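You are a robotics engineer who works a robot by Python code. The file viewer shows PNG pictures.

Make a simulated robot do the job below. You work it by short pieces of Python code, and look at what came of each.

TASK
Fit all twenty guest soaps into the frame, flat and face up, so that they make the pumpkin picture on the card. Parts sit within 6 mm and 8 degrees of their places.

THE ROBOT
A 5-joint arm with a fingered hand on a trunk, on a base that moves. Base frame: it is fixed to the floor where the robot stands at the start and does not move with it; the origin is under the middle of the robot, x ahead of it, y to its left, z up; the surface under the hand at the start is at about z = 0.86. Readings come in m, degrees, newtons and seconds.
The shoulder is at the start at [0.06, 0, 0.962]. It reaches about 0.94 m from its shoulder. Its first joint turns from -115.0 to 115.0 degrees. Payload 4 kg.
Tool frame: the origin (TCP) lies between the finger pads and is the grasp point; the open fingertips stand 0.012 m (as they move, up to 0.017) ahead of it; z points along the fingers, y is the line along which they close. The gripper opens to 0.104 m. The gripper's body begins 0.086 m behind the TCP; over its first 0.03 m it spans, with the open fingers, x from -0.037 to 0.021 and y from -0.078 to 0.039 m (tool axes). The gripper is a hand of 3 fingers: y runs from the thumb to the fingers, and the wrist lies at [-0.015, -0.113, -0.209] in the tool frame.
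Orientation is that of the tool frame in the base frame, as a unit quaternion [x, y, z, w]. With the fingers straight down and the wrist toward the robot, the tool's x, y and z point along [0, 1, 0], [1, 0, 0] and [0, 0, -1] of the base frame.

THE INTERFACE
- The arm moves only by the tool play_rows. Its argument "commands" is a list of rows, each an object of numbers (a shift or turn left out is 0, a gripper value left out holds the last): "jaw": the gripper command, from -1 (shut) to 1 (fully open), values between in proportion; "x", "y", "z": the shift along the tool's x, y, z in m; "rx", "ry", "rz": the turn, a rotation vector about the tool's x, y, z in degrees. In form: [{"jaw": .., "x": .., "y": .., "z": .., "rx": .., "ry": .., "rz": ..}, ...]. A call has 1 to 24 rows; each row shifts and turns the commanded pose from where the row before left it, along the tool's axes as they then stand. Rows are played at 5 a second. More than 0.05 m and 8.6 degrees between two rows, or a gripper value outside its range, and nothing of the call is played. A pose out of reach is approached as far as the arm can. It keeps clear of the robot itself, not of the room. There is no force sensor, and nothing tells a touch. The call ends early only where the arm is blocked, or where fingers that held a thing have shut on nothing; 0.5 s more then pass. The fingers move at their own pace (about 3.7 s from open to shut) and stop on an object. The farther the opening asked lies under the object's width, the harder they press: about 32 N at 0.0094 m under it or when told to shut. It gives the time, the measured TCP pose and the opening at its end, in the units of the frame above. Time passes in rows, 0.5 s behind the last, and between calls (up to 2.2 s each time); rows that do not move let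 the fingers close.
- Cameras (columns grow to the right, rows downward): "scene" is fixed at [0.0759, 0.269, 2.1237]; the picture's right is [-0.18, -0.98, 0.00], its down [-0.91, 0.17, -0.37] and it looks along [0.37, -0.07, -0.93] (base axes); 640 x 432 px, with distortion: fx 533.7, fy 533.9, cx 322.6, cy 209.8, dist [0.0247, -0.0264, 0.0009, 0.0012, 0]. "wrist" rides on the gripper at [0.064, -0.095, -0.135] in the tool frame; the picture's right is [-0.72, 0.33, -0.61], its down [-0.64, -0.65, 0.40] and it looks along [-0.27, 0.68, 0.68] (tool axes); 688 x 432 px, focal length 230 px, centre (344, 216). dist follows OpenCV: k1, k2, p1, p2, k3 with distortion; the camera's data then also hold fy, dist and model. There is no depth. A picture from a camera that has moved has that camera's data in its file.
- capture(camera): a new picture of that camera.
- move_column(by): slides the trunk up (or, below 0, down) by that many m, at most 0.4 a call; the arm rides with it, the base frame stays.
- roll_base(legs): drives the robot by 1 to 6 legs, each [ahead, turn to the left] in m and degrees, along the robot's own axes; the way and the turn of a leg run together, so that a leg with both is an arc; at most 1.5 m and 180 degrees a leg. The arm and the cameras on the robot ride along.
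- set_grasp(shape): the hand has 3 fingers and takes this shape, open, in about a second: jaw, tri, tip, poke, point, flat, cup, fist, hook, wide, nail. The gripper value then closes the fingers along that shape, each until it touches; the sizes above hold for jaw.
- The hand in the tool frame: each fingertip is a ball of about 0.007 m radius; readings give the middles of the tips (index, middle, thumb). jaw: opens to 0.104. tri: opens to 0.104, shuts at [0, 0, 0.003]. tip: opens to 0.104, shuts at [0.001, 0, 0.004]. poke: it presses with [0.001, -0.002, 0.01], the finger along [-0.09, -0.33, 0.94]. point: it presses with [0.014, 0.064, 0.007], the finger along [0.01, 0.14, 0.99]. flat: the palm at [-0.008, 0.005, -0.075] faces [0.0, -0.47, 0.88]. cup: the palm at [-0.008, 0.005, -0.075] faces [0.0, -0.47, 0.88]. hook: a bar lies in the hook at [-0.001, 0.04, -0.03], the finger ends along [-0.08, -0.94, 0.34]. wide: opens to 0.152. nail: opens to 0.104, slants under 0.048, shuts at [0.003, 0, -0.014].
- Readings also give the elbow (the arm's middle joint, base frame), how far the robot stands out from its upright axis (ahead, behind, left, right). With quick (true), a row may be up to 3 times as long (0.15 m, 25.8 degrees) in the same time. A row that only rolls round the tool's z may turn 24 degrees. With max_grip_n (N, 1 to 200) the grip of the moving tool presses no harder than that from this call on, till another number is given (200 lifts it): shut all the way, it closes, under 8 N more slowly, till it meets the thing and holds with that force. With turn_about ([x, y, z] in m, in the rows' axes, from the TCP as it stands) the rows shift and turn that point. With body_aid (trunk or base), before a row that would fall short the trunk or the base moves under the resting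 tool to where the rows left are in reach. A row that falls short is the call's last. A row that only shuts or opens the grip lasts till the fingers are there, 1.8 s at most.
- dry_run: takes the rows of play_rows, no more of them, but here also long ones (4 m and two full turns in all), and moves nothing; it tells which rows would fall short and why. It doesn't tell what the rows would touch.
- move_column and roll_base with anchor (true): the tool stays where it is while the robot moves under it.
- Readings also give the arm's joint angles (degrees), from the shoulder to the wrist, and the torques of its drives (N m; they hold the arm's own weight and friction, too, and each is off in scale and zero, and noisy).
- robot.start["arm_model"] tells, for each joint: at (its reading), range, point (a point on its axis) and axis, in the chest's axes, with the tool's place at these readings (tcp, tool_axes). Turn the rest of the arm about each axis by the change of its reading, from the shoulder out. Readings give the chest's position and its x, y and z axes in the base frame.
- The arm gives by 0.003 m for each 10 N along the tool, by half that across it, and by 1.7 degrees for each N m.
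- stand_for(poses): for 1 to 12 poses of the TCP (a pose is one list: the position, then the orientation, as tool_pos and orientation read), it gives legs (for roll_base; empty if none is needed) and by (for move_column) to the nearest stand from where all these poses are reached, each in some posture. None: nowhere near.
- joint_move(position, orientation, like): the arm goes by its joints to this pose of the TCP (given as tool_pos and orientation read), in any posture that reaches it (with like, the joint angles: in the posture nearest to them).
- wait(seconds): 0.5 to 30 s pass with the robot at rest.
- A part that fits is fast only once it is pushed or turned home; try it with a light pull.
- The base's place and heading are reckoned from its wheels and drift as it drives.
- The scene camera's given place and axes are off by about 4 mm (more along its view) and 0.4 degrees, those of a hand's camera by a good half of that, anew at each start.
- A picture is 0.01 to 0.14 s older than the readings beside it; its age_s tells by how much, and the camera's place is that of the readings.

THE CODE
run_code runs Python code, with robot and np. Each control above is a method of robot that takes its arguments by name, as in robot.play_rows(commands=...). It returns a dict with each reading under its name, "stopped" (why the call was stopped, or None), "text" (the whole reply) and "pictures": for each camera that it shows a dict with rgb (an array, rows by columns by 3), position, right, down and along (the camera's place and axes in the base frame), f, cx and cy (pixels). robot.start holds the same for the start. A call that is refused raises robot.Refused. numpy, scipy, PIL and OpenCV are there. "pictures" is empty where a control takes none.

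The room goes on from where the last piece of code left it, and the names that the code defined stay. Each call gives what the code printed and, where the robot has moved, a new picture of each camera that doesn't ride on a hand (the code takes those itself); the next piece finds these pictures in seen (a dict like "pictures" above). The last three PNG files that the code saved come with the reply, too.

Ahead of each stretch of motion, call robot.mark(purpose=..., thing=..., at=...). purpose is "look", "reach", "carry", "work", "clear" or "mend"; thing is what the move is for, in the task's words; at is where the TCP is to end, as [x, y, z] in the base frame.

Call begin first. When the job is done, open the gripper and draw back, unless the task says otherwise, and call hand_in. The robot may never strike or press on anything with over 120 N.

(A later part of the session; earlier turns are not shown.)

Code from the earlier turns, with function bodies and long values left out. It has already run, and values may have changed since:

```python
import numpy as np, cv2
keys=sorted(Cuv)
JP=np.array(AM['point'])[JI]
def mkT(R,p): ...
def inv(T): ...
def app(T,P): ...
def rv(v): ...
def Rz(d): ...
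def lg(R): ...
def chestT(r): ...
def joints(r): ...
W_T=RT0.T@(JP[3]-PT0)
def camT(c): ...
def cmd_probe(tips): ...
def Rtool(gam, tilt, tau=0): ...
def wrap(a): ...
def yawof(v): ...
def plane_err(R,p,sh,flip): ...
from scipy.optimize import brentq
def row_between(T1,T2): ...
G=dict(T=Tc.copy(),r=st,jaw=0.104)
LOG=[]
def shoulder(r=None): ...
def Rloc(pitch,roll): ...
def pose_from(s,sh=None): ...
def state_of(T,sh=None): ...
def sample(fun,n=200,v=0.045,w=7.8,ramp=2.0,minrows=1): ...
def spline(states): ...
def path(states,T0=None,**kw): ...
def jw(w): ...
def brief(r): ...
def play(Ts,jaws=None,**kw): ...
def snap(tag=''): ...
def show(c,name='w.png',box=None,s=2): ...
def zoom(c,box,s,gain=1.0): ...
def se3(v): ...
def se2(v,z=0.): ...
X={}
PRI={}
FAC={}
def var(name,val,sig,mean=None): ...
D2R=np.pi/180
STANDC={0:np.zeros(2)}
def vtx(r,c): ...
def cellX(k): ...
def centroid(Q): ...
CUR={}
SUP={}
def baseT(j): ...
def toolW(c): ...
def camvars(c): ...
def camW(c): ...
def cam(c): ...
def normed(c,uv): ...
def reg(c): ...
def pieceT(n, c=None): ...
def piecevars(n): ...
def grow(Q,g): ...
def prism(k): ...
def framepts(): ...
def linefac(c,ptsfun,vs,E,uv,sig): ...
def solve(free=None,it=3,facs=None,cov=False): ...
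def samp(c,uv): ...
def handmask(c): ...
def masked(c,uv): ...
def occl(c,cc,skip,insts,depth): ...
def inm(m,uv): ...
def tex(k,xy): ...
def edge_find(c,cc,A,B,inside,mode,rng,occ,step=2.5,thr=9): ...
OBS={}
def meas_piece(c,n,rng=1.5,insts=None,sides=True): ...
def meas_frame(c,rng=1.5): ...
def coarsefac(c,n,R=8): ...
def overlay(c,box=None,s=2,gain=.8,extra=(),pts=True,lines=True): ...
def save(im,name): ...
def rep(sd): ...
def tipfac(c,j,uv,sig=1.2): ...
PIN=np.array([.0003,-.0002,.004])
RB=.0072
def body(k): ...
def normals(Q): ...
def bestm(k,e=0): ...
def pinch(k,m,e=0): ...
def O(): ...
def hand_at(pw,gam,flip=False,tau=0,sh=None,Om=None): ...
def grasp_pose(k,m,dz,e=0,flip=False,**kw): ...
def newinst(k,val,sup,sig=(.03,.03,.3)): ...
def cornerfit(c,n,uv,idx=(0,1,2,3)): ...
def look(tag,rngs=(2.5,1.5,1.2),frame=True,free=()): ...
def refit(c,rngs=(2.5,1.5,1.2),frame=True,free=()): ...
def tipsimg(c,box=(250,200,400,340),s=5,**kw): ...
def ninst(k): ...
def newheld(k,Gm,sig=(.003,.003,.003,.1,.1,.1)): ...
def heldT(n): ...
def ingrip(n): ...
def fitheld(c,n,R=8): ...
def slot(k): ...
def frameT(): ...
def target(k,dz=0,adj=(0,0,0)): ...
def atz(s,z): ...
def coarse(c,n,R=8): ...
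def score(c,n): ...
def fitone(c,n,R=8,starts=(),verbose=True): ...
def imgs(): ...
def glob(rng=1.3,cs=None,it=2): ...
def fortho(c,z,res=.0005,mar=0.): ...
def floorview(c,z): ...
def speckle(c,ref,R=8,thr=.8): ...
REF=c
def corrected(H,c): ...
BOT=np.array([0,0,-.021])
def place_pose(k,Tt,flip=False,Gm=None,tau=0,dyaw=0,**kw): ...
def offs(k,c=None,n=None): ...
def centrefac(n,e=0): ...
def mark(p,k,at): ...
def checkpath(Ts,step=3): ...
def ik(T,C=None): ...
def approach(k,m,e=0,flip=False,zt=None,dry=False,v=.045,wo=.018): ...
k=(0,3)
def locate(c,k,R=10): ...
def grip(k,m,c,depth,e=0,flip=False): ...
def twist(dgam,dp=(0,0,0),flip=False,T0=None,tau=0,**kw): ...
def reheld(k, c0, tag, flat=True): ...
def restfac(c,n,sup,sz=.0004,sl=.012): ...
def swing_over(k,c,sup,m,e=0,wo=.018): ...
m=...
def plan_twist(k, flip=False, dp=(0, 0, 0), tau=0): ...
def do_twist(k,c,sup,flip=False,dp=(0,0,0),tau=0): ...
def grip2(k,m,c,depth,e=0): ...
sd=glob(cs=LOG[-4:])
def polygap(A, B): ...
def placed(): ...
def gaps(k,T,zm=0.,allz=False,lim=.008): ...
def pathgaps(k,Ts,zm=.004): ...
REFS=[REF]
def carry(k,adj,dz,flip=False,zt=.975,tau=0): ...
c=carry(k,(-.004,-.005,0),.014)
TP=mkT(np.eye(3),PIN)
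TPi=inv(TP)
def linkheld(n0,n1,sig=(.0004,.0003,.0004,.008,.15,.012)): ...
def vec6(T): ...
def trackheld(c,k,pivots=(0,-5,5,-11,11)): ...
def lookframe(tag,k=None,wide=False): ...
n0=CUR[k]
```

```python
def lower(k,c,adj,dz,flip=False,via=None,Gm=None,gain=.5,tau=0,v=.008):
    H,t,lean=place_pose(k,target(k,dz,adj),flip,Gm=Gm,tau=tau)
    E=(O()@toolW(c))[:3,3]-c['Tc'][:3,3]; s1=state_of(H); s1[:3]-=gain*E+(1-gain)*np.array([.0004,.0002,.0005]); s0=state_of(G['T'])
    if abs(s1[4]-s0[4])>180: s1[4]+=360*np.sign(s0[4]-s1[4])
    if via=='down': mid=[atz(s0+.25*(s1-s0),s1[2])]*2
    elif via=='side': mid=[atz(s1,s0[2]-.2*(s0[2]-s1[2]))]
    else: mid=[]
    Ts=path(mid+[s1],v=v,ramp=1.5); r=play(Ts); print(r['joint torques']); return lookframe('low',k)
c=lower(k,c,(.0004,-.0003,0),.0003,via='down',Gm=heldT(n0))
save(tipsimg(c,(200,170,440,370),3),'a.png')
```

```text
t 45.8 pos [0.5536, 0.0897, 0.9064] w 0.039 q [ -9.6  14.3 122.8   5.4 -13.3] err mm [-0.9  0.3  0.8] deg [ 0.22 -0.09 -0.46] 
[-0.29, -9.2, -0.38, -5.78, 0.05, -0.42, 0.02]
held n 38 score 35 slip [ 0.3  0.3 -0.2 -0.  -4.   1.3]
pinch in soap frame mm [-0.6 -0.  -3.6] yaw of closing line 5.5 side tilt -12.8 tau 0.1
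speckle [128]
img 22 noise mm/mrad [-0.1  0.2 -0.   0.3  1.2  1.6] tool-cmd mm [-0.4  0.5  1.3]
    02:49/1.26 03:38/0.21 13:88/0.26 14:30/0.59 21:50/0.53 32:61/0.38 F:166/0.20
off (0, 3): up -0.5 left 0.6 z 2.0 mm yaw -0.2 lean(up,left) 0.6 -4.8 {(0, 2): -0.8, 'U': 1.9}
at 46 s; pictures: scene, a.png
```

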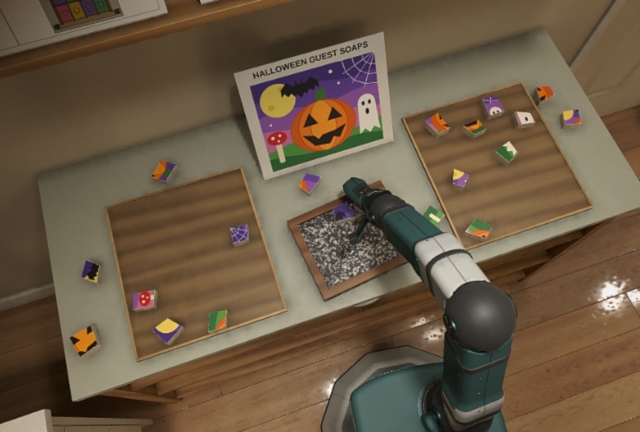

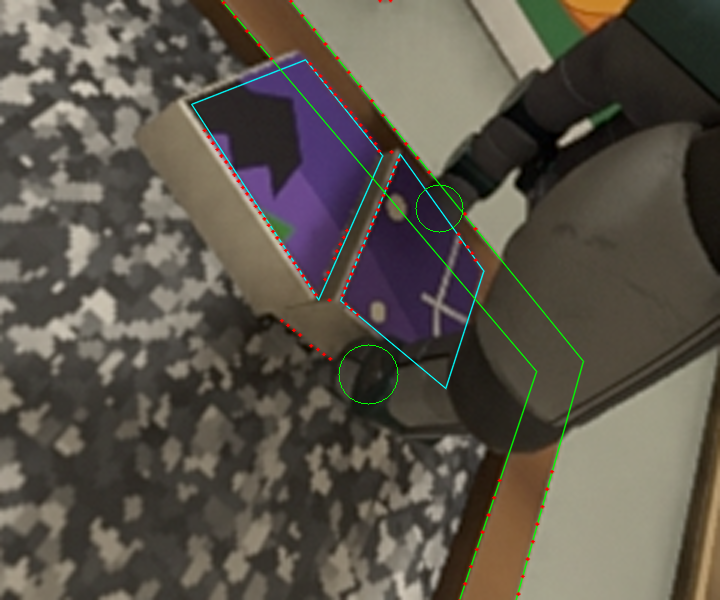

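```python
def dropinst(n):
    for key in [key for key,f in FAC.items() if n in f[0]]: FAC.pop(key); OBS.pop(key,None)
    X.pop(n);PRI.pop(n);SUP.pop(n,None)
def checkmoved(c,ks=None):
    for kk in (placed() if ks is None else ks):
        n0=c['cur'][kk]
        if not meas_piece(c,n0,3): continue
        meas_piece(c,n0,1.2); s0=score(c,n0); n=newinst(kk,X[n0],SUP[n0],(.0015,.0015,.04)); c['cur'][kk]=n
        fitone(c,n,5,verbose=False); s1=score(c,n); d=(X[n]-X[n0])*[1e3,1e3,57]
        if s1>s0*1.12+4 and (np.hypot(*d[:2])>.45 or abs(d[2])>1.2):
            FAC.pop((c['i'],n0),None); OBS.pop((c['i'],n0),None); print('moved',kk,d.round(1),'score %.0f->%.0f'%(s0,s1))
        else: dropinst(n); CUR[kk]=c['cur'][kk]=n0
def lookframe(tag,k=None,wide=False,new=None):
    c=reg(snap(tag)); c['cur']=dict(CUR); fr=[('n',c['i']),('b',c['stand'])]
    if k is not None: trackheld(c,k)
    if wide:
        ns=[speckle(c,rf,R=24) for rf in REFS]; solve(fr,3)
    ns=[speckle(c,rf) for rf in REFS]; solve(fr,2)
    for rng in (2.5,1.5):
        meas_frame(c,rng); [meas_piece(c,n,rng) for n in c['cur'].values()]; solve(fr,2)
    if new: fitone(c,CUR[new],8)
    checkmoved(c,[kk for kk in placed() if kk!=new]); print('speckle',ns,end=' '); refit(c,(1.3,1.2))
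    if k is not None: print(offs(k,c),gaps(k,pieceT(CUR[k],c),allz=True))
    return c
def table():
    for r_ in range(4):
        row=[]
        for c_ in range(5):
            k=(r_,c_)
            if k in placed(): D=inv(target(k))@pieceT(CUR[k]); row.append('%5.1f %5.1f %5.1f'%(D[0,3]*1e3,D[1,3]*1e3,yawof(D[:3,0])))
            else: row.append(' '*17)
        print(' | '.join(row))
def release(k,c,rise=.035,wo=.008):
    s0=state_of(G['T']); mark('clear',k,s0[:3]+[0,0,rise]); T=pieceT(CUR[k],c); b=app(T,BOT)
    r=play([G['T']]+path([s0+[0,0,rise,0,0]],v=.02),G['r']['gripper_width']+wo)
    newinst(k,[b[0],b[1],yawof(T[:3,0])*D2R],'zfl',(.003,.003,.08))
    c=lookframe('after',new=k); table(); return c
checkmoved(c)
c=release(k,c)
save(tipsimg(c,(200,170,440,370),3),'a.png')
def feas(k,shp,zs,e=0,dm=0,tauf=0):
    C=mkT(np.eye(3),np.r_[shp,zs]-JP[1]); I=np.eye(4); shp=np.array(shp); m=bestm(k,e)+dm; T=pieceT(CUR[k]); p=T[:3,3]
    psi=wrap(yawof(T[:3,0])+m-yawof(p[:2]-shp)); fl=abs(psi)>90; psi=wrap(psi+180*fl)
    try: H,t,w=grasp_pose(k,m+180*fl,.024,e,sh=shp,Om=I); q,er,ok=ik(H,C); wr=np.linalg.norm(app(H,W_T)-np.r_[shp,zs])
    except ValueError: t=wr=np.nan
    Tt=target(k,.03)
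    try: H,t2=hand_at(Tt[:3,3],yawof(Tt[:3,0])+m+180*fl,fl,sh=shp,Om=I); q2,er2,ok2=ik(H,C); wr2=np.linalg.norm(app(H,W_T)-np.r_[shp,zs])
    except ValueError: t2=wr2=np.nan; q2=np.zeros(5); ok2=False
    return '%s psi %4.0f %s pick tilt %4.0f r %.3f | place tilt %4.0f r %.3f q6 %4.0f q7 %4.0f %s'%(k,psi,'F' if fl else ' ',t,wr,t2,wr2,q2[3],q2[4],ok2)
for shp,ks in (((.026,.177),[(1,2),(0,1),(1,3),(2,2),(0,0),(2,0),(3,1),(3,4),(3,3),(2,4)]),((.06,-.09),[k for k in keys if k not in placed()])):
    print(shp)
    for k_ in ks: print(feas(k_,shp,1.08))
```

```text
moved (0, 2) [-0.5  1.5  1.2] score 26->62
t 47.9 pos [0.555, 0.091, 0.9409] w 0.0468 q [ -9.5  10.7 120.8  11.  -13.3] err mm [0.5 1.6 0.3] deg [ 0.23 -0.08 -0.3 ] 
('p', (0, 3), 9) n 56 med 0.24 score 50 moved [-0.2 -0.6  0.2]
speckle [131] img 23 noise mm/mrad [-0.1 -0.5  0.  -0.1  1.1  0.6] tool-cmd mm [0.7 0.6 0.7]
    02:74/0.26 03:55/0.28 13:77/0.24 14:23/0.46 21:51/0.47 32:55/0.35 F:163/0.19
                  |                   |  -1.7   0.3   0.0 |  -1.0   0.1   0.1 |                  
                  |                   |                   |                   |                  
                  |                   |                   |                   |                  
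                  |                   |                   |                   |                  
(0.026, 0.177)
(1, 2) psi   27 F pick tilt  -22 r 0.689 | place tilt   -9 r 0.598 q6   98 q7  165 True
(0, 1) psi   27   pick tilt  -22 r 0.625 | place tilt  -14 r 0.394 q6    0 q7  -23 True
(1, 3) psi  -38   pick tilt   32 r 0.455 | place tilt  -21 r 0.371 q6   -5 q7  -33 True
(2, 2) psi  -36   pick tilt   29 r 0.516 | place tilt  -15 r 0.320 q6   -4 q7  -24 True
(0, 0) psi   84   pick tilt  nan r nan | place tilt  -13 r 0.383 q6    0 q7  -21 True
(2, 0) psi   34   pick tilt  -29 r 0.457 | place tilt   -6 r 0.306 q6   -2 q7  -10 True
(3, 1) psi   36 F pick tilt  -30 r 0.281 | place tilt  -14 r 0.500 q6   88 q7  158 True
(3, 4) psi  -26   pick tilt   19 r 0.652 | place tilt  -22 r 0.315 q6   -9 q7  -35 True
(3, 3) psi    6 F pick tilt   -5 r 0.446 | place tilt  -41 r 0.587 q6  107 q7  125 True
(2, 4) psi   30 F pick tilt  -25 r 0.768 | place tilt  -23 r 0.612 q6  104 q7  144 True
(0.06, -0.09)
(0, 0) psi   69   pick tilt  nan r nan | place tilt    8 r 0.438 q6    5 q7   13 True
(0, 1) psi   15   pick tilt  -12 r 0.841 | place tilt    7 r 0.430 q6    5 q7   11 True
(0, 4) psi   44   pick tilt  -43 r 0.503 | place tilt    2 r 0.416 q6    4 q7    3 True
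(1, 0) psi   71   pick tilt  nan r nan | place tilt   10 r 0.397 q6    1 q7   17 True
(1, 1) psi   28   pick tilt  -23 r 0.651 | place tilt    7 r 0.391 q6    2 q7   11 True
(1, 2) psi   12 F pick tilt   -9 r 0.835 | place tilt   19 r 0.629 q6  104 q7 -151 True
(1, 3) psi  -63   pick tilt  nan r nan | place tilt    2 r 0.372 q6    1 q7    4 True
(1, 4) psi   29   pick tilt  -24 r 0.623 | place tilt    1 r 0.369 q6    1 q7    2 True
(2, 0) psi   19   pick tilt  -15 r 0.685 | place tilt   19 r 0.340 q6   -7 q7   30 True
(2, 1) psi   28   pick tilt  -23 r 0.564 | place tilt   12 r 0.339 q6   -3 q7   19 True
(2, 2) psi  -46   pick tilt   45 r 0.713 | place tilt   10 r 0.328 q6   -3 q7   16 True
(2, 3) psi   35   pick tilt  -30 r 0.688 | place tilt    2 r 0.327 q6   -1 q7    4 True
(2, 4) psi   16 F pick tilt  -12 r 0.616 | place tilt    8 r 0.556 q6   92 q7 -167 True
(3, 0) psi   35 F pick tilt  -30 r 0.294 | place tilt   30 r 0.590 q6  102 q7 -137 True
(3, 1) psi   15 F pick tilt  -12 r 0.508 | place tilt   22 r 0.558 q6   95 q7 -146 True
(3, 2) psi   29   pick tilt  -24 r 0.550 | place tilt    8 r 0.287 q6   -4 q7   14 True
(3, 3) psi  -21 F pick tilt   13 r 0.273 | place tilt    2 r 0.514 q6   87 q7 -176 False
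(3, 4) psi  -43   pick tilt   39 r 0.442 | place tilt    5 r 0.283 q6   -3 q7    8 True
at 48 s; pictures: scene, a.png
```

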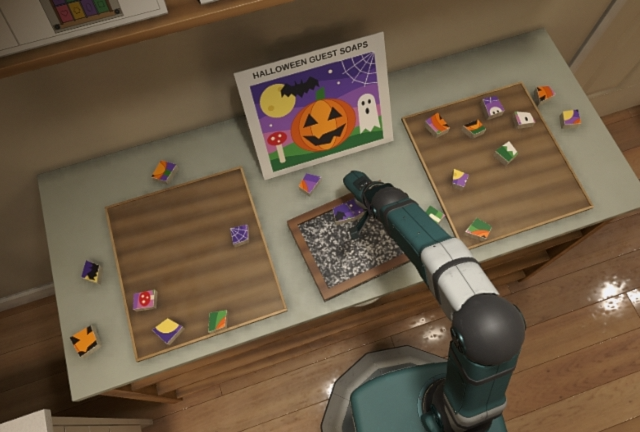

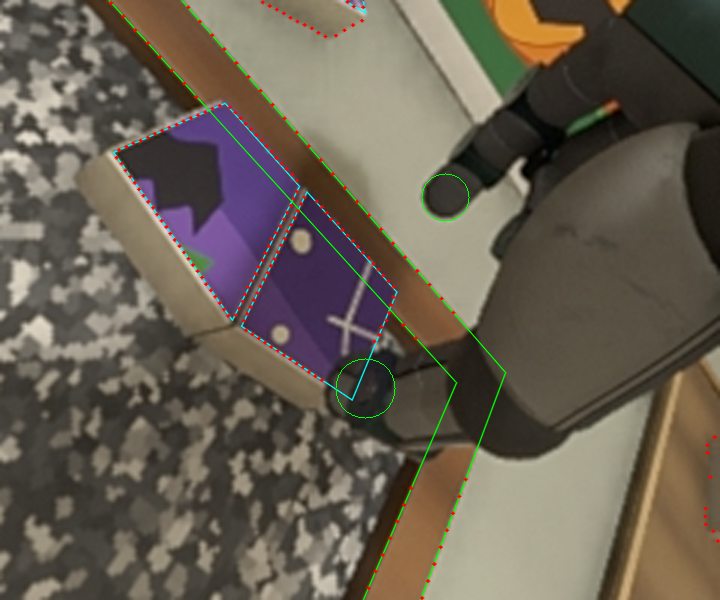

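```python
for k_ in [(1,2),(0,1),(1,3),(2,2),(3,1)]: print(feas(k_,(.036,.192),1.031))
def drive(legs):
    r0=G['r']; r=robot.roll_base(legs=legs); G['r']=r; print(r['text'])
    j=G['stand']+1; STANDC[j]=np.array(r['robot x, y, heading'][:2]); c=np.r_[STANDC[j],0]; B=mkT(np.eye(3),-c)@baseT(G['stand'])@mkT(np.eye(3),c)
    var(('b',j),[B[0,3],B[1,3],yawof(B[:3,0])*D2R],[.01,.01,.03]); G['stand']=j
    G['T']=cmd_probe(r['fingertips'])[0]; print(G['T'][:3,3]); return r
k=(0,1); mark('reach',k,pieceT(CUR[k])[:3,3])
r=drive([[-0.15,0],[0,46],[0.21,0]])
c=reg(snap('driven')); c['cur']=dict(CUR)
save(overlay(c,None,1.5),'a.png')
```

```text
(1, 2) psi   28 F pick tilt  -23 r 0.676 | place tilt  -11 r 0.599 q6  103 q7  162 True
(0, 1) psi   27   pick tilt  -22 r 0.611 | place tilt  -16 r 0.394 q6    7 q7  -25 True
(1, 3) psi  -37   pick tilt   30 r 0.452 | place tilt  -23 r 0.372 q6    2 q7  -35 True
(2, 2) psi  -36   pick tilt   29 r 0.501 | place tilt  -17 r 0.324 q6    4 q7  -27 True
(3, 1) psi   37 F pick tilt  -31 r 0.271 | place tilt  -16 r 0.503 q6   94 q7  154 True
t: 52.9
tool_pos: [0.2938, 0.6284, 0.9401]
orientation: [0.188, 0.98, -0.016, 0.069]
gripper_width: 0.0468
shape: tip
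fingertips: [[-0.0001, 0.0296, 0.0045], [-0.009, -0.0043, -0.0468], [-0.0004, -0.031, 0.0034]]
joint angles: [-9.5, 10.7, 0.0, 120.8, 0.0, 11.0, -13.3]
joint torques: [0.1, -8.64, -0.39, -6.52, 0.07, -0.34, -0.05]
elbow: [0.0847, 0.2823, 1.3572]
trunk travel left (down, up): [-0.544, 0.446]
robot x, y, heading: [-0.0102, 0.1525, 48.2]
stands out: [0.605, 0.286, 0.326, 0.326]
chest position: [-0.01, 0.1548, 1.0322]
chest axes: [[0.6679, 0.7443, -0.0006], [-0.7443, 0.6679, -0.0001], [0.0004, 0.0006, 1.0]]
[0.29312724 0.62886497 0.94170907]
at 53 s; pictures: scene, a.png
```

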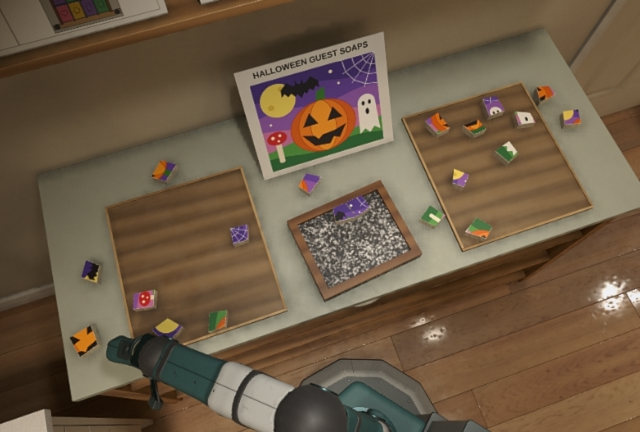

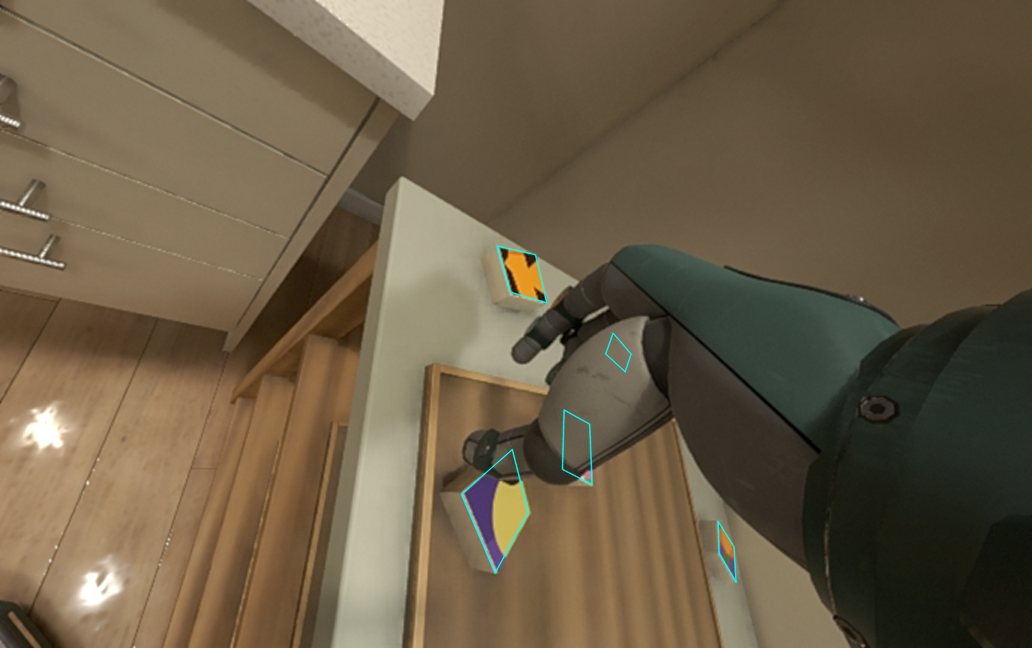

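```python
locate(c,None); print(X['b',1])
k=(0,1); m=bestm(k); c=approach(k,m,zt=.945)
save(tipsimg(c,(200,160,440,360),3),'a.png')
```

```text
img 24 noise mm/mrad [ 0.  -0.   0.  -2.  -0.4  0.3] tool-cmd mm [ 0.3  0.  -0.9]
    00:91/0.23 12:53/0.37 22:64/0.54
[-0.00132574 -0.00102621  0.0013655 ]
tilt -22.4 w 0.0370 rows 9 [ -1.3  46.5  70.6  20.4 -34.4]
t 55.2 pos [0.5141, 0.752, 0.9106] w 0.053 q [ -1.2  46.3  70.8  20.6 -34.2] err mm [-0.3 -1.1 -0.1] deg [0.14 0.12 0.17] 
('p', (0, 1), 0) n 86 med 0.60 score 78 moved [0.1 0.1 0.1]
img 25 noise mm/mrad [ 0.4  1.   0.9  3.7 -4.   1.2] tool-cmd mm [-0.8 -0.6 -0.7]
    01:86/0.35 20:36/0.22 22:184/0.49
at 55 s; pictures: scene, a.png
```

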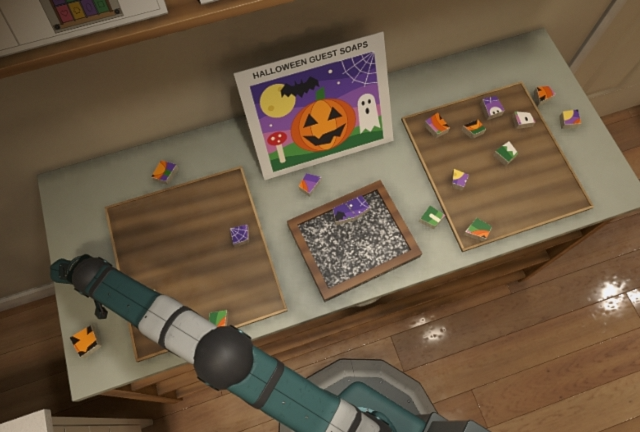

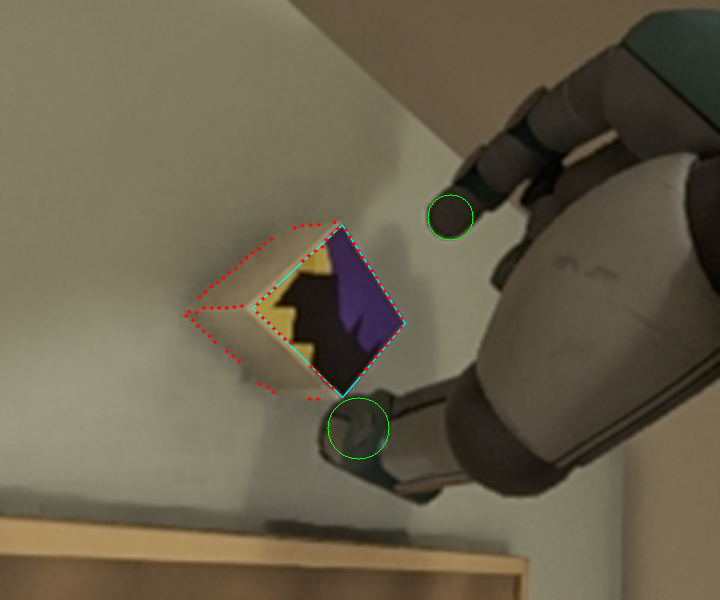

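```python
c=grip2(k,m,c,.0035); c=do_twist(k,c,G['sup'],dp=(0,0,-.0005)); im1=tipsimg(c,(240,180,420,350),3)
c=carry(k,(-.004,.004,0),.031,zt=.98)
save(np.hstack([im1,tipsimg(c,(220,180,440,350),3)]),'a.png')
```

```text
t 57.3 pos [0.5154, 0.7513, 0.8814] w 0.0358 q [ -1.1  48.4  72.   17.3 -34.3] err mm [ 0.9 -1.1 -1.3] deg [0.1  0.02 0.14] 
w 0.0371 [[0.0006, 0.0229, 0.004], [-0.0093, -0.0039, -0.0505], [0.0003, -0.0255, 0.0028]]
img 26 noise mm/mrad [ 0.1 -1.7 -0.5  5.8  2.3  1.3] tool-cmd mm [-0.1 -2.7  0.1]
    22:186/0.35
('g', (0, 1), 1) n 54 med 0.25 score 51 moved [-2.4 -0.7  0.5 -0.6 -0.3  0.2]
pinch in soap frame mm [-0.   0.  -4.3] yaw of closing line 2.8 side tilt -21.5 tau 0.6
place tilt -16.1 swivel -7.0 [ 50.7  13.3 123.4   3.5 -25.6] (0, True)
t 58.6 pos [0.5156, 0.7513, 0.8815] w 0.0358 q [ -0.7  49.7  68.5  22.  -25.9] err mm [ 0.6 -1.1 -0.9] deg [ 0.03 -0.15 -0.09] 
[-0.45, -15.82, -0.39, -7.63, 0.06, -0.39, -0.03]
img 27 noise mm/mrad [-0.4 -0.7 -0.4  3.5 -0.2  0.1] tool-cmd mm [-0.3 -2.   0.7]
    22:146/0.37
('g', (0, 1), 2) n 59 med 0.23 score 54 moved [-0.5  0.4  0.9  0.2  0.8 -0.4]
pinch in soap frame mm [ 0.5 -0.4 -5.3] yaw of closing line 3.2 side tilt -16.4 tau -0.2
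soap at [0.5126 0.75   0.8844] up dir 66.0 lean 0.5
pinch in soap frame mm [-0.4  0.3 -4.2] yaw of closing line 3.0 side tilt -16.3 tau 0.2
tilt -15.9 lean 0.5
21 {}
t 63.2 pos [0.5293, 0.1754, 0.9347] w 0.037 q [ 50.6  10.3 123.5   6.2 -25.3] err mm [-0.6 -3.1 -1. ] deg [-0.04 -0.01  0.25] 
held n 69 score 63 slip [-0.2 -0.  -0.4  0.   4.2 -1.4]
pinch in soap frame mm [-0.4  0.3 -4.6] yaw of closing line 1.6 side tilt -20.6 tau -0.2
speckle [123] img 28 noise mm/mrad [ 0.6  0.7  0.1  2.2 -1.4  0.7] tool-cmd mm [ 0.3 -1.8 -0.9]
    01:69/0.26 02:12/0.29 03:24/0.37 04:100/0.25 13:64/0.37 14:24/0.59 21:47/0.59 23:10/0.76 32:41/0.39 F:120/0.39
off (0, 1): up -4.4 left 3.3 z 30.5 mm yaw 1.1 lean(up,left) 0.4 -4.7 {(0, 2): 3.8, 'U': 5.5}
at 63 s; pictures: scene, a.png
```

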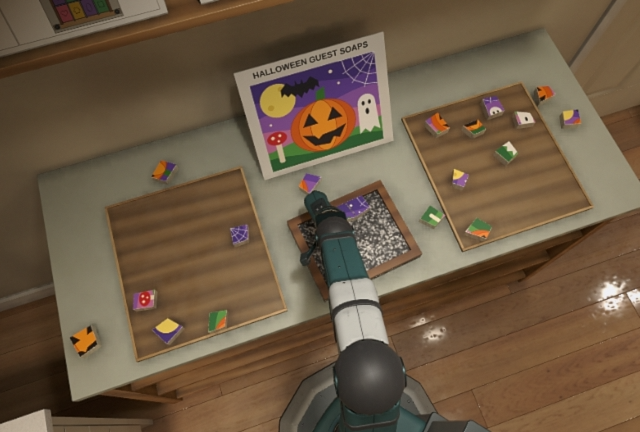

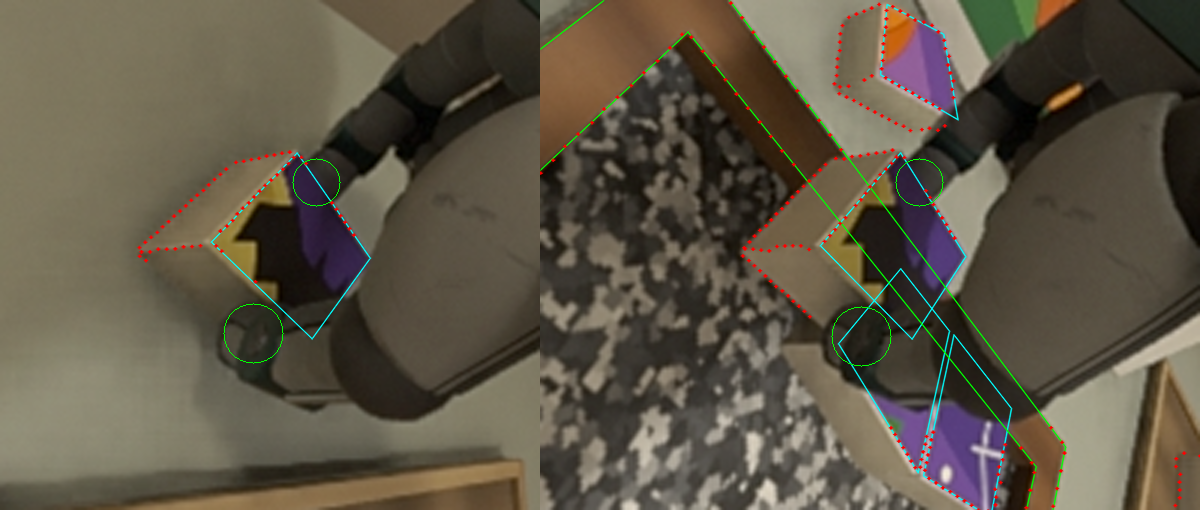

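```python
Glevel=heldT(('g',(0,1),2))
c=lookframe('over',k); sd=glob(cs=LOG[-6:]); rep(sd); print(X['b',1]); print(offs(k,c)); ingrip(CUR[k])
c=lower(k,c,(.0005,.0003,0),-.0003,via='down',Gm=Glevel)
save(tipsimg(c,(200,170,440,370),3),'a.png')
```

```text
held n 71 score 66 slip [ 0.  -0.  -0.2  0.  -0.  -0.2]
pinch in soap frame mm [-0.3  0.2 -4.8] yaw of closing line 1.4 side tilt -20.5 tau -0.3
speckle [123] img 29 noise mm/mrad [ 0.6  0.7  0.1  2.2 -1.4  0.7] tool-cmd mm [ 0.3 -1.8 -0.9]
    01:71/0.22 02:12/0.30 03:23/0.36 04:101/0.26 13:63/0.36 14:24/0.59 21:48/0.69 23:10/0.73 32:42/0.40 F:120/0.39
off (0, 1): up -4.5 left 3.4 z 30.7 mm yaw 1.3 lean(up,left) 0.5 -4.6 {(0, 2): 3.9, 'U': 5.5}
he [-2.72 -1.43 -1.67  2.23  0.08  2.5 ] +- [0.28 0.3  0.37 0.75 0.73 0.63]
in [ 0.2  -0.16 -0.81] +- [0.14 0.17 0.16]
sc [ 0.62 -1.78 -0.78 -0.75  0.13  0.57] +- [1.95 2.21 1.07 1.66 1.46 0.74]
ztab [858.77] +- [0.35]
ztray [866.69] +- [0.33]
zfl [880.61] +- [0.34]
h [24.13] +- [0.05]
hr [10.94] +- [0.06]
ch [0.59] +- [0.02]
F [478.52 117.41 259.05] +- [0.42 0.35 0.8 ]
Fd [177.17 220.83  19.63] +- [0.31 0.25 0.03]
ins [1.41] +- [0.05]
sb [0.18] +- [0.08]
[-0.0012719  -0.00008683  0.00134751]
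off (0, 1): up -5.0 left 3.8 z 31.5 mm yaw 1.1 lean(up,left) 1.0 -4.7
pinch in soap frame mm [ 0.  -0.4 -5.3] yaw of closing line 1.7 side tilt -20.6 tau -0.8
t 65.1 pos [0.5331, 0.1777, 0.9038] w 0.0362 q [ 50.5  14.3 124.4   1.2 -25.2] err mm [-1.7  0.7 -0.5] deg [-0.15  0.19  0.47] 
[-0.45, -7.78, -0.3, -5.75, 0.07, -0.27, 0.01]
held n 63 score 55 slip [ 0.1 -0.3 -0.  -0.3 -3.  -0.1]
pinch in soap frame mm [ 0.4 -0.5 -5.2] yaw of closing line 1.5 side tilt -17.6 tau -0.5
speckle [90] img 30 noise mm/mrad [-0.3 -0.8  0.1  0.3 -0.4 -0.8] tool-cmd mm [-1.4  0.3  0.3]
    01:63/0.39 02:16/0.20 03:31/0.33 04:59/0.45 13:59/0.25 14:20/0.43 21:51/0.71 23:8/0.90 32:47/0.44 F:124/0.40
off (0, 1): up -1.6 left 3.1 z 1.3 mm yaw 1.3 lean(up,left) 0.4 -1.6 {(0, 2): 4.1, 'U': 2.7}
at 65 s; pictures: scene, a.png
```

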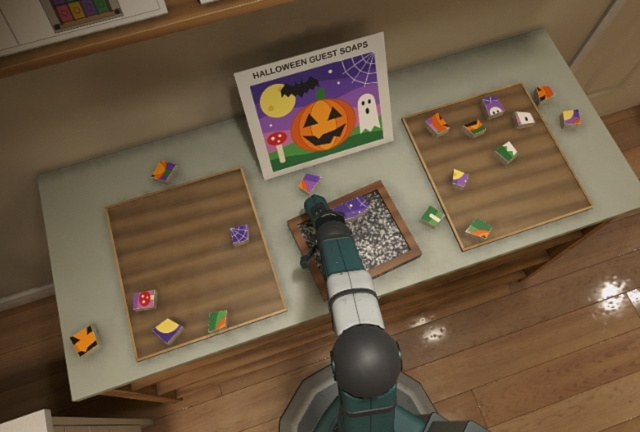

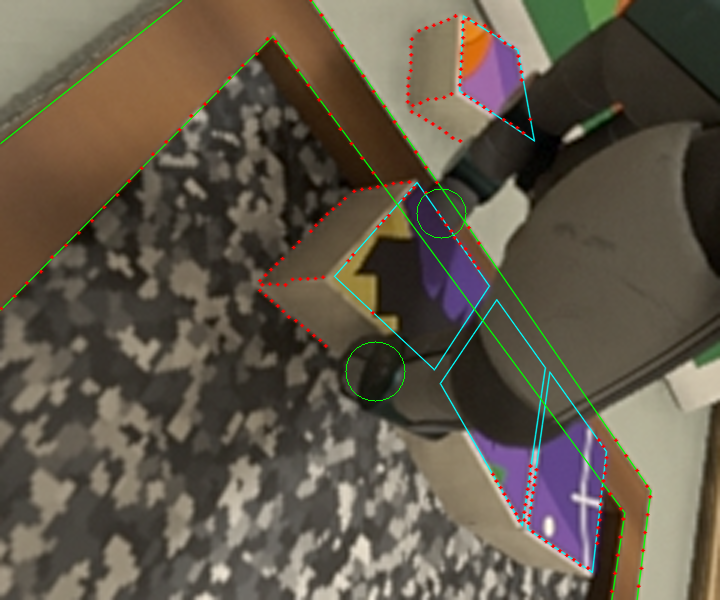

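```python
def nudge(k,c,adj=(0,0),dz=0.,gain=1.,dyaw=0):
    D=inv(target(k))@pieceT(CUR[k],c); b=app(D,BOT)-BOT; d=(O()@frameT())[:3,:3]@np.r_[(np.array(adj)-b[:2])*gain,dz]
    s0=state_of(G['T'])
    Ts=path([s0+np.r_[d,0,0]],v=.006,ramp=1) if not dyaw else twist(dyaw,d,flip=abs(s0[4])>90,v=.006,ramp=1)
    r=play(Ts); print(r['joint torques']); return lookframe('nudge',k)
c=nudge(k,c,(.0003,.0002),.0003)
```

```text
t 65.7 pos [0.5358, 0.1764, 0.9038] w 0.0362 q [ 50.6  14.8 123.7   1.5 -25.4] err mm [-1.6  1.7 -0.8] deg [-0.19  0.02  0.23] 
[1.4, -7.86, -0.38, -5.85, 0.06, -0.26, -0.12]
held n 60 score 56 slip [ 0.2 -0.2 -0.1 -0.2  0.6  0.3]
pinch in soap frame mm [ 0.5 -0.7 -5.3] yaw of closing line 1.7 side tilt -18.1 tau -0.3
speckle [91] img 31 noise mm/mrad [-0.6  0.1 -0.6  0.6  0.3  0. ] tool-cmd mm [-0.6  0.9  0. ]
    01:60/0.31 02:16/0.17 03:33/0.23 04:49/0.50 13:63/0.37 14:22/0.28 21:51/0.62 32:47/0.43 F:121/0.40
off (0, 1): up 1.0 left 0.9 z 1.3 mm yaw 1.0 lean(up,left) 0.2 -2.1 {(0, 2): 2.8, 'U': 0.1}
at 66 s; pictures: scene
```

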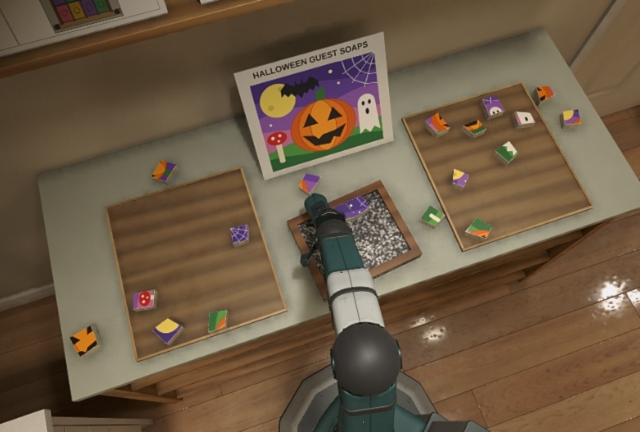

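```python
def letgo_and_approach(k,c,k2,m,e=0,zt=.955,wo=.018):
    T=pieceT(CUR[k],c); b=app(T,BOT); w0=G['r']['gripper_width']; newinst(k,[b[0],b[1],yawof(T[:3,0])*D2R],'zfl',(.002,.002,.05))
    H,t,w=grasp_pose(k2,m,.024,e); s0=state_of(G['T']); s1=state_of(H)
    Ts=path([atz(s0,s0[2]+.035),atz(s0,zt),atz(s1,zt),s1],v=.045,ramp=3); print('tilt %.1f w %.4f rows %d'%(t,w,len(Ts)),ik(H)[0].round(1)); assert checkpath(Ts)
    mark('clear',k,s0[:3]); play([G['T']],w0+.008)
    mark('reach',k2,H[:3,3]-[0,0,.028]); play(Ts,[None]*2+[w+wo]*(len(Ts)-2))
    c=reg(snap('hover')); c['cur']=dict(CUR); locate(c,k2); return c
k2=(1,3); m=bestm(k2); c=letgo_and_approach(k,c,k2,m); k=k2; table()
save(tipsimg(c,(200,160,440,400),3),'a.png')
```

```text
tilt 29.1 w 0.0481 rows 14 [ 51.8  27.  109.3  -2.1  42.7]
t 66.8 pos [0.5369, 0.1754, 0.9049] w 0.041 q [ 50.7  14.8 123.6   1.4 -25.4] err mm [-0.5  0.7  0.3] deg [-0.27  0.1   0.33] 
t 70.1 pos [0.6451, 0.1944, 0.9109] w 0.0674 q [ 51.8  26.8 109.8  -2.5  42.5] err mm [-1.5 -0.6  0.7] deg [-0.21 -0.03 -0.19] 
('p', (1, 3), 0) n 43 med 1.08 score 40 moved [ 0.2  0.2 -0.1]
img 32 noise mm/mrad [ 0.4 -0.2  1.4  3.1 -0.6  1.7] tool-cmd mm [-0.4 -0.3  0.1]
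    01:28/0.07 02:78/0.20 03:36/0.11 11:17/0.29 13:43/0.31 14:32/0.50 21:19/0.47 23:21/0.39 24:34/0.35 32:26/0.28
                  |   0.8   1.0   1.2 |  -1.4   0.1   0.2 |  -0.7  -0.2   0.0 |                  
                  |                   |                   |                   |                  
                  |                   |                   |                   |                  
                  |                   |                   |                   |
at 70 s; pictures: scene, a.png
```

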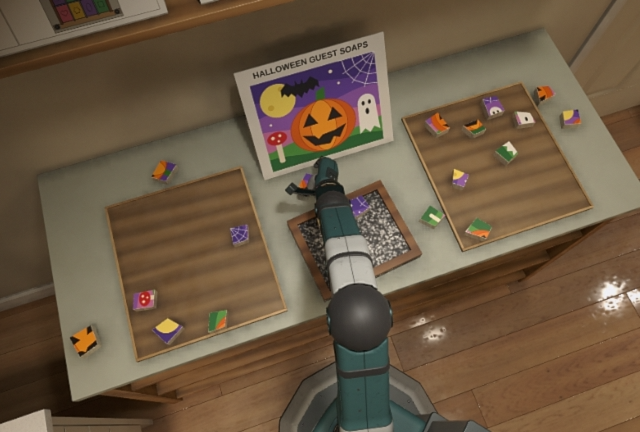

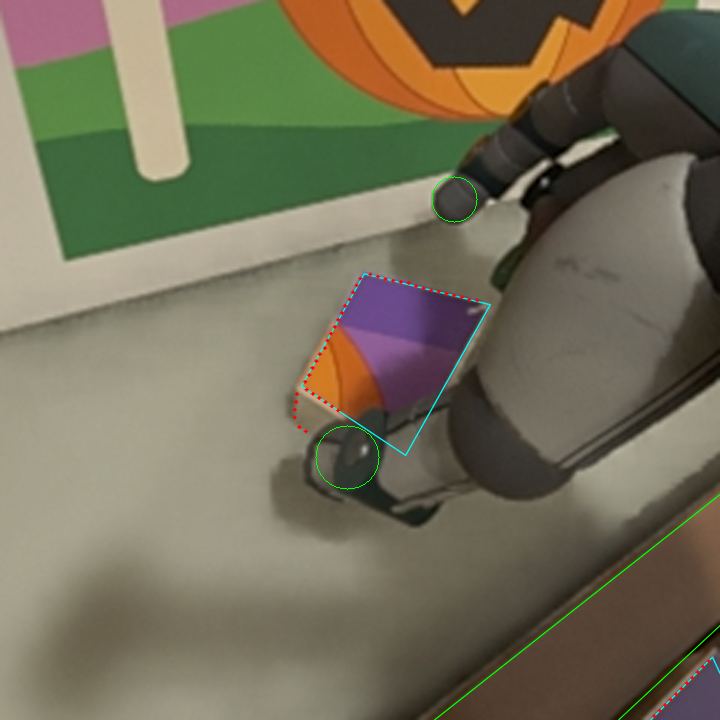

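```python
PIN[0]=.0009; TP=mkT(np.eye(3),PIN); TPi=inv(TP)
c=grip2(k,m,c,.004); c=do_twist(k,c,G['sup'],dp=(0,0,-.0005))
save(np.hstack([G['im0'],tipsimg(c,(240,180,420,350),4)]),'a.png')
```

```text
t 72.5 pos [0.6468, 0.1944, 0.8813] w 0.0457 q [ 51.9  30.3 109.8  -5.6  42.5] err mm [ 0.8  0.2 -0.2] deg [ 0.07 -0.2  -0.14] 
w 0.0481 [[0.0003, 0.0279, 0.0047], [-0.0088, -0.0041, -0.051], [-0.0001, -0.032, 0.0026]]
img 33 noise mm/mrad [-1.2  0.4  0.1  2.3  0.5  2.4] tool-cmd mm [ 0.9 -1.5 -1. ]
    01:32/0.21 02:38/0.22 11:18/0.39 14:30/0.60 21:43/0.73 23:23/0.41 24:36/0.52 32:39/0.45
('g', (1, 3), 1) n 52 med 0.21 score 49 moved [ 0.2 -1.   0.6  0.4  0.   0.4]
pinch in soap frame mm [ 0.7  0.3 -6.1] yaw of closing line 0.0 side tilt 28.4 tau 0.2
place tilt -22.5 swivel 63.8 [ 60.2  11.7 128.3  -2.5 -34.5] (0, True)
t 75.8 pos [0.6464, 0.1979, 0.8806] w 0.0448 q [ 47.7  31.2 103.3   3.  -34.5] err mm [-0.9  0.6 -1.4] deg [0.06 0.08 0.23] 
[-0.24, -12.09, -0.47, -6.12, 0.06, -0.47, -0.08]
img 34 noise mm/mrad [ 0.5  0.3  0.8  1.1  1.5 -3.1] tool-cmd mm [ 0.  -0.2 -2.1]
    01:42/1.21 F:95/0.43
('g', (1, 3), 2) n 50 med 0.23 score 46 moved [-0.1 -0.2  1.5 -3.5  0.5 -0.7]
pinch in soap frame mm [ 0.9  1.  -7.5] yaw of closing line 0.8 side tilt -18.7 tau -0.3
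soap at [0.6456 0.1964 0.8833] up dir 26.7 lean 3.6
pinch in soap frame mm [ 0.8  1.1 -7.2] yaw of closing line 0.6 side tilt -19.0 tau -0.3
at 76 s; pictures: scene, a.png
```

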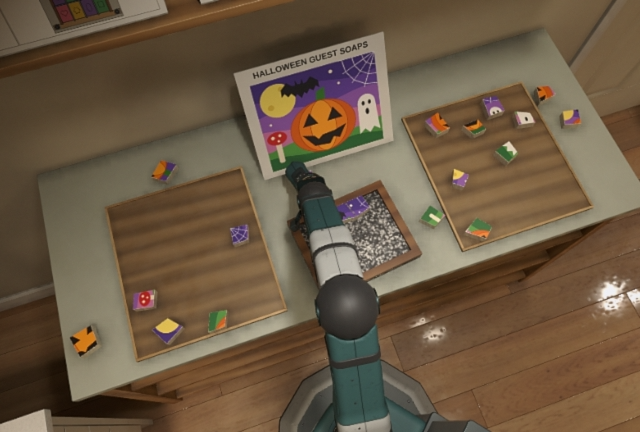

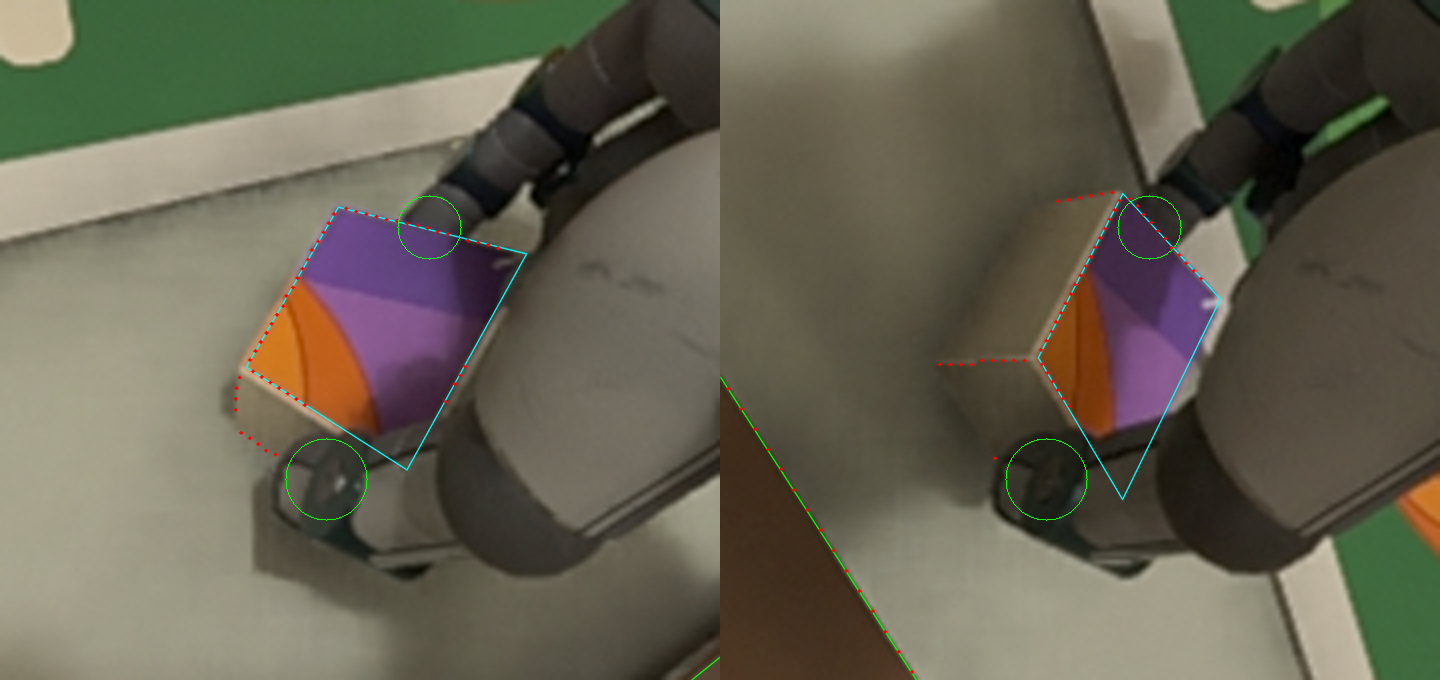

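```python
c=carry(k,(-.004,0,0),.031,zt=.97)
save(tipsimg(c,(200,150,440,370),3),'a.png'); table()
```

```text
tilt -24.2 lean 5.1
12 {}
t 78.5 pos [0.5083, 0.0763, 0.9328] w 0.0448 q [ 61.5   8.9 127.8   0.  -36.7] err mm [ 0.1 -1.7  0.5] deg [-0.05 -0.15  0.23] 
held n 71 score 68 slip [-0.1  0.  -0.1 -0.2 -7.3  0.2]
pinch in soap frame mm [ 0.7  1.2 -7.3] yaw of closing line 0.7 side tilt -11.7 tau -0.0
moved (0, 1) [ 0.4 -1.3  0.9] score 18->33
speckle [98] img 35 noise mm/mrad [ 0.5  0.3  1.4 -0.1 -0.6  1.8] tool-cmd mm [ 0.3 -1.6 -0.8]
    01:42/0.64 02:61/0.35 03:32/0.36 10:48/0.25 11:23/0.32 13:71/0.22 14:16/0.90 23:15/0.38 24:27/0.31 30:69/0.42 32:36/0.38 34:30/0.58 F:144/0.22
off (1, 3): up -4.0 left -3.4 z 30.7 mm yaw -0.3 lean(up,left) -0.3 12.4 {(0, 2): 6.4, (0, 3): 5.6}
                  |   0.8  -0.6   2.3 |  -1.3   0.1   0.2 |  -0.7  -0.2  -0.0 |                  
                  |                   |                   |                   |                  
                  |                   |                   |                   |                  
                  |                   |                   |                   |
at 79 s; pictures: scene, a.png
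```

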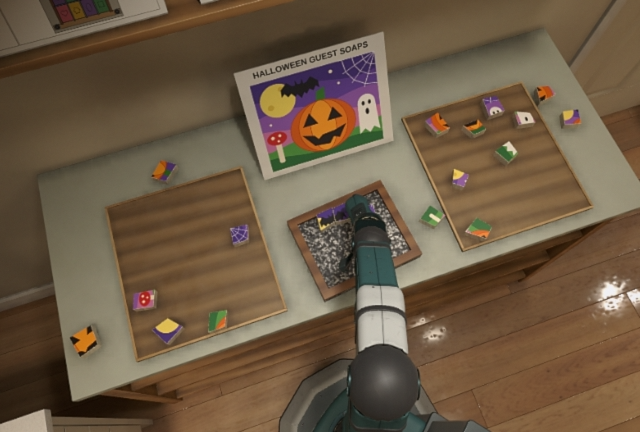

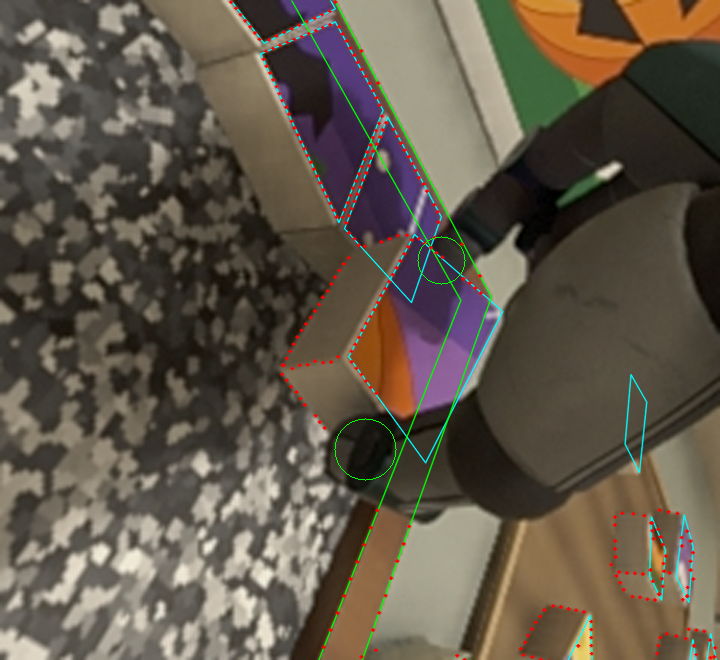

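```python
PIN[0]=.0003; TP=mkT(np.eye(3),PIN); TPi=inv(TP)
def pivot_off(n):
    Gi=inv(heldT(n)); p=app(Gi,PIN); d=Gi[:2,1]/np.linalg.norm(Gi[:2,1]); nn=normals(body(n[1])); e=np.argmax(nn@d); l=np.array([-d[1],d[0]])
    return (p[:2]-RB*(nn[e]+nn[(e+2)%4])/2)@l, p[2]+X['h'][0]/2
for n in [n for n in X if isinstance(n,tuple) and n[0]=='g']:
    o,hh=pivot_off(n); print(n,'%.1f %.1f eq lean %.0f'%(o*1e3,hh*1e3,-np.degrees(np.arctan2(o,hh))),end='; ')
print()
BOT=np.array([0,0,-.019])
c=lower(k,c,(.0005,0,0),.0155,via='down',gain=0)
save(tipsimg(c,(240,180,420,350),4),'a.png')
```

```text
('g', (0, 2), 2) -2.2 5.0 eq lean 23; ('g', (0, 2), 3) -2.1 4.9 eq lean 23; ('g', (0, 3), 1) 1.1 5.8 eq lean -10; ('g', (0, 3), 2) 1.3 5.2 eq lean -14; ('g', (0, 3), 3) 0.9 4.6 eq lean -11; ('g', (0, 3), 5) 1.7 8.2 eq lean -11; ('g', (0, 3), 6) 0.9 8.3 eq lean -6; ('g', (0, 3), 7) 1.0 8.2 eq lean -7; ('g', (0, 3), 8) 0.7 8.1 eq lean -5; ('g', (0, 1), 1) 0.7 8.0 eq lean -5; ('g', (0, 1), 2) -0.1 6.7 eq lean 1; ('g', (0, 1), 3) -0.1 6.3 eq lean 1; ('g', (0, 1), 4) -0.3 6.2 eq lean 3; ('g', (0, 1), 5) -0.4 6.2 eq lean 3; ('g', (0, 1), 6) -0.5 6.2 eq lean 5; ('g', (1, 3), 1) -1.5 5.7 eq lean 15; ('g', (1, 3), 2) -0.7 5.0 eq lean 8; ('g', (1, 3), 3) -0.6 4.9 eq lean 7; 
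t 79.9 pos [0.5131, 0.0798, 0.9177] w 0.0451 q [ 61.1  11.2 127.9  -2.5 -36.3] err mm [ 1.4 -0.4  1.8] deg [-0.2  -0.1   0.43] 
[-1.23, -6.86, -0.34, -4.34, 0.06, 0.13, 0.05]
held n 72 score 67 slip [-0.3 -0.4  0.2 -0.5  0.2  0.2]
pinch in soap frame mm [ 1.2  1.  -7.1] yaw of closing line 0.9 side tilt -11.9 tau 0.6
moved (0, 3) [ 1.6  1.1 -0.5] score 14->25
speckle [90] img 36 noise mm/mrad [ 0.8 -0.2  0.2 -0.9  0.1 -0.5] tool-cmd mm [ 0.8 -1.   1. ]
    01:62/0.68 02:51/0.22 03:26/0.17 10:57/0.38 11:17/0.34 13:72/0.24 14:12/0.37 23:14/0.53 24:30/0.42 30:59/0.38 32:37/0.45 34:34/0.50 F:105/0.21
off (1, 3): up 0.3 left -1.6 z 15.9 mm yaw -0.2 lean(up,left) -1.0 12.0 {(0, 2): 4.8, (0, 3): 2.9}
at 80 s; pictures: scene, a.png
```

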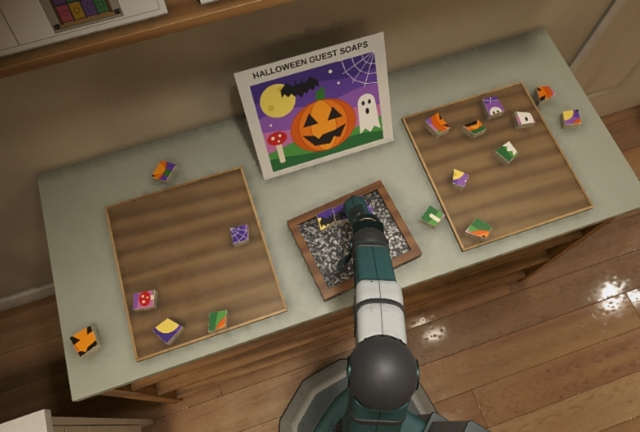

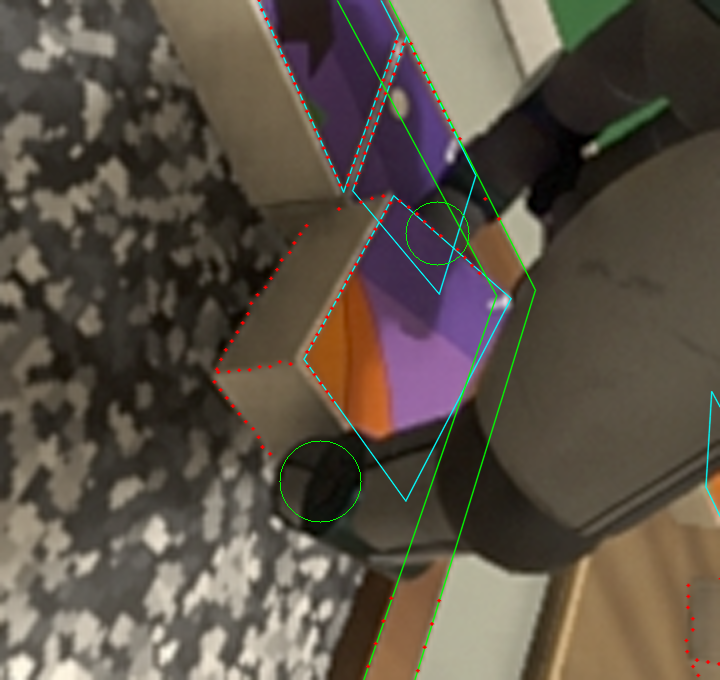

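```python
def release(k,c,rise=.03,wo=.008,pre=None):
    s0=state_of(G['T']); mark('clear',k,s0[:3]+[0,0,rise]); T=pieceT(CUR[k],c); b=app(T,BOT); w=G['r']['gripper_width']+wo
    Ts=[];J=[]
    if pre is not None:
        d=(O()@frameT())[:3,:3]@np.array(pre); s0=s0+np.r_[d,0,0]; Ts=[pose_from(s0)]*2; J=[None]*2; b=b+d
    T1=pose_from(s0) if pre is not None else G['T']; up=[T1]+path([s0+[0,0,rise,0,0]],T0=T1,v=.02)
    r=play(Ts+up,J+[w]*len(up))
    newinst(k,[b[0],b[1],yawof(T[:3,0])*D2R],'zfl',(.004,.004,.1))
    c=lookframe('after',new=k); table(); return c
c=release(k,c,rise=.02,pre=(.0003,.001,.002))
save(tipsimg(c,(220,160,420,350),4),'a.png')
```

```text
t 82.2 pos [0.5121, 0.0793, 0.9368] w 0.0533 q [ 61.    8.8 126.6   1.4 -36.3] err mm [ 0.4 -1.9 -1.1] deg [0.17 0.04 0.14] 
('p', (1, 3), 5) n 52 med 0.23 score 48 moved [-0.8 -1.4  0.2]
moved (0, 3) [-0.9 -0.2 -0.2] score 29->44
speckle [82] img 37 noise mm/mrad [-0.3  0.6  0.9 -1.4 -0.4  1.2] tool-cmd mm [ 1.4 -1.3 -1.1]
    01:61/0.54 02:60/0.20 03:50/0.38 10:55/0.27 11:19/0.37 13:52/0.23 14:17/0.55 23:14/0.54 24:29/0.30 30:79/0.34 32:33/0.25 34:33/0.43 F:166/0.20
                  |   0.8  -0.7   2.3 |  -1.3   0.1   0.1 |   0.1   0.6  -0.6 |                  
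                  |                   |                   |  -0.6  -1.7  -0.0 |                  
                  |                   |                   |                   |                  
                  |                   |                   |                   |
at 82 s; pictures: scene, a.png
```

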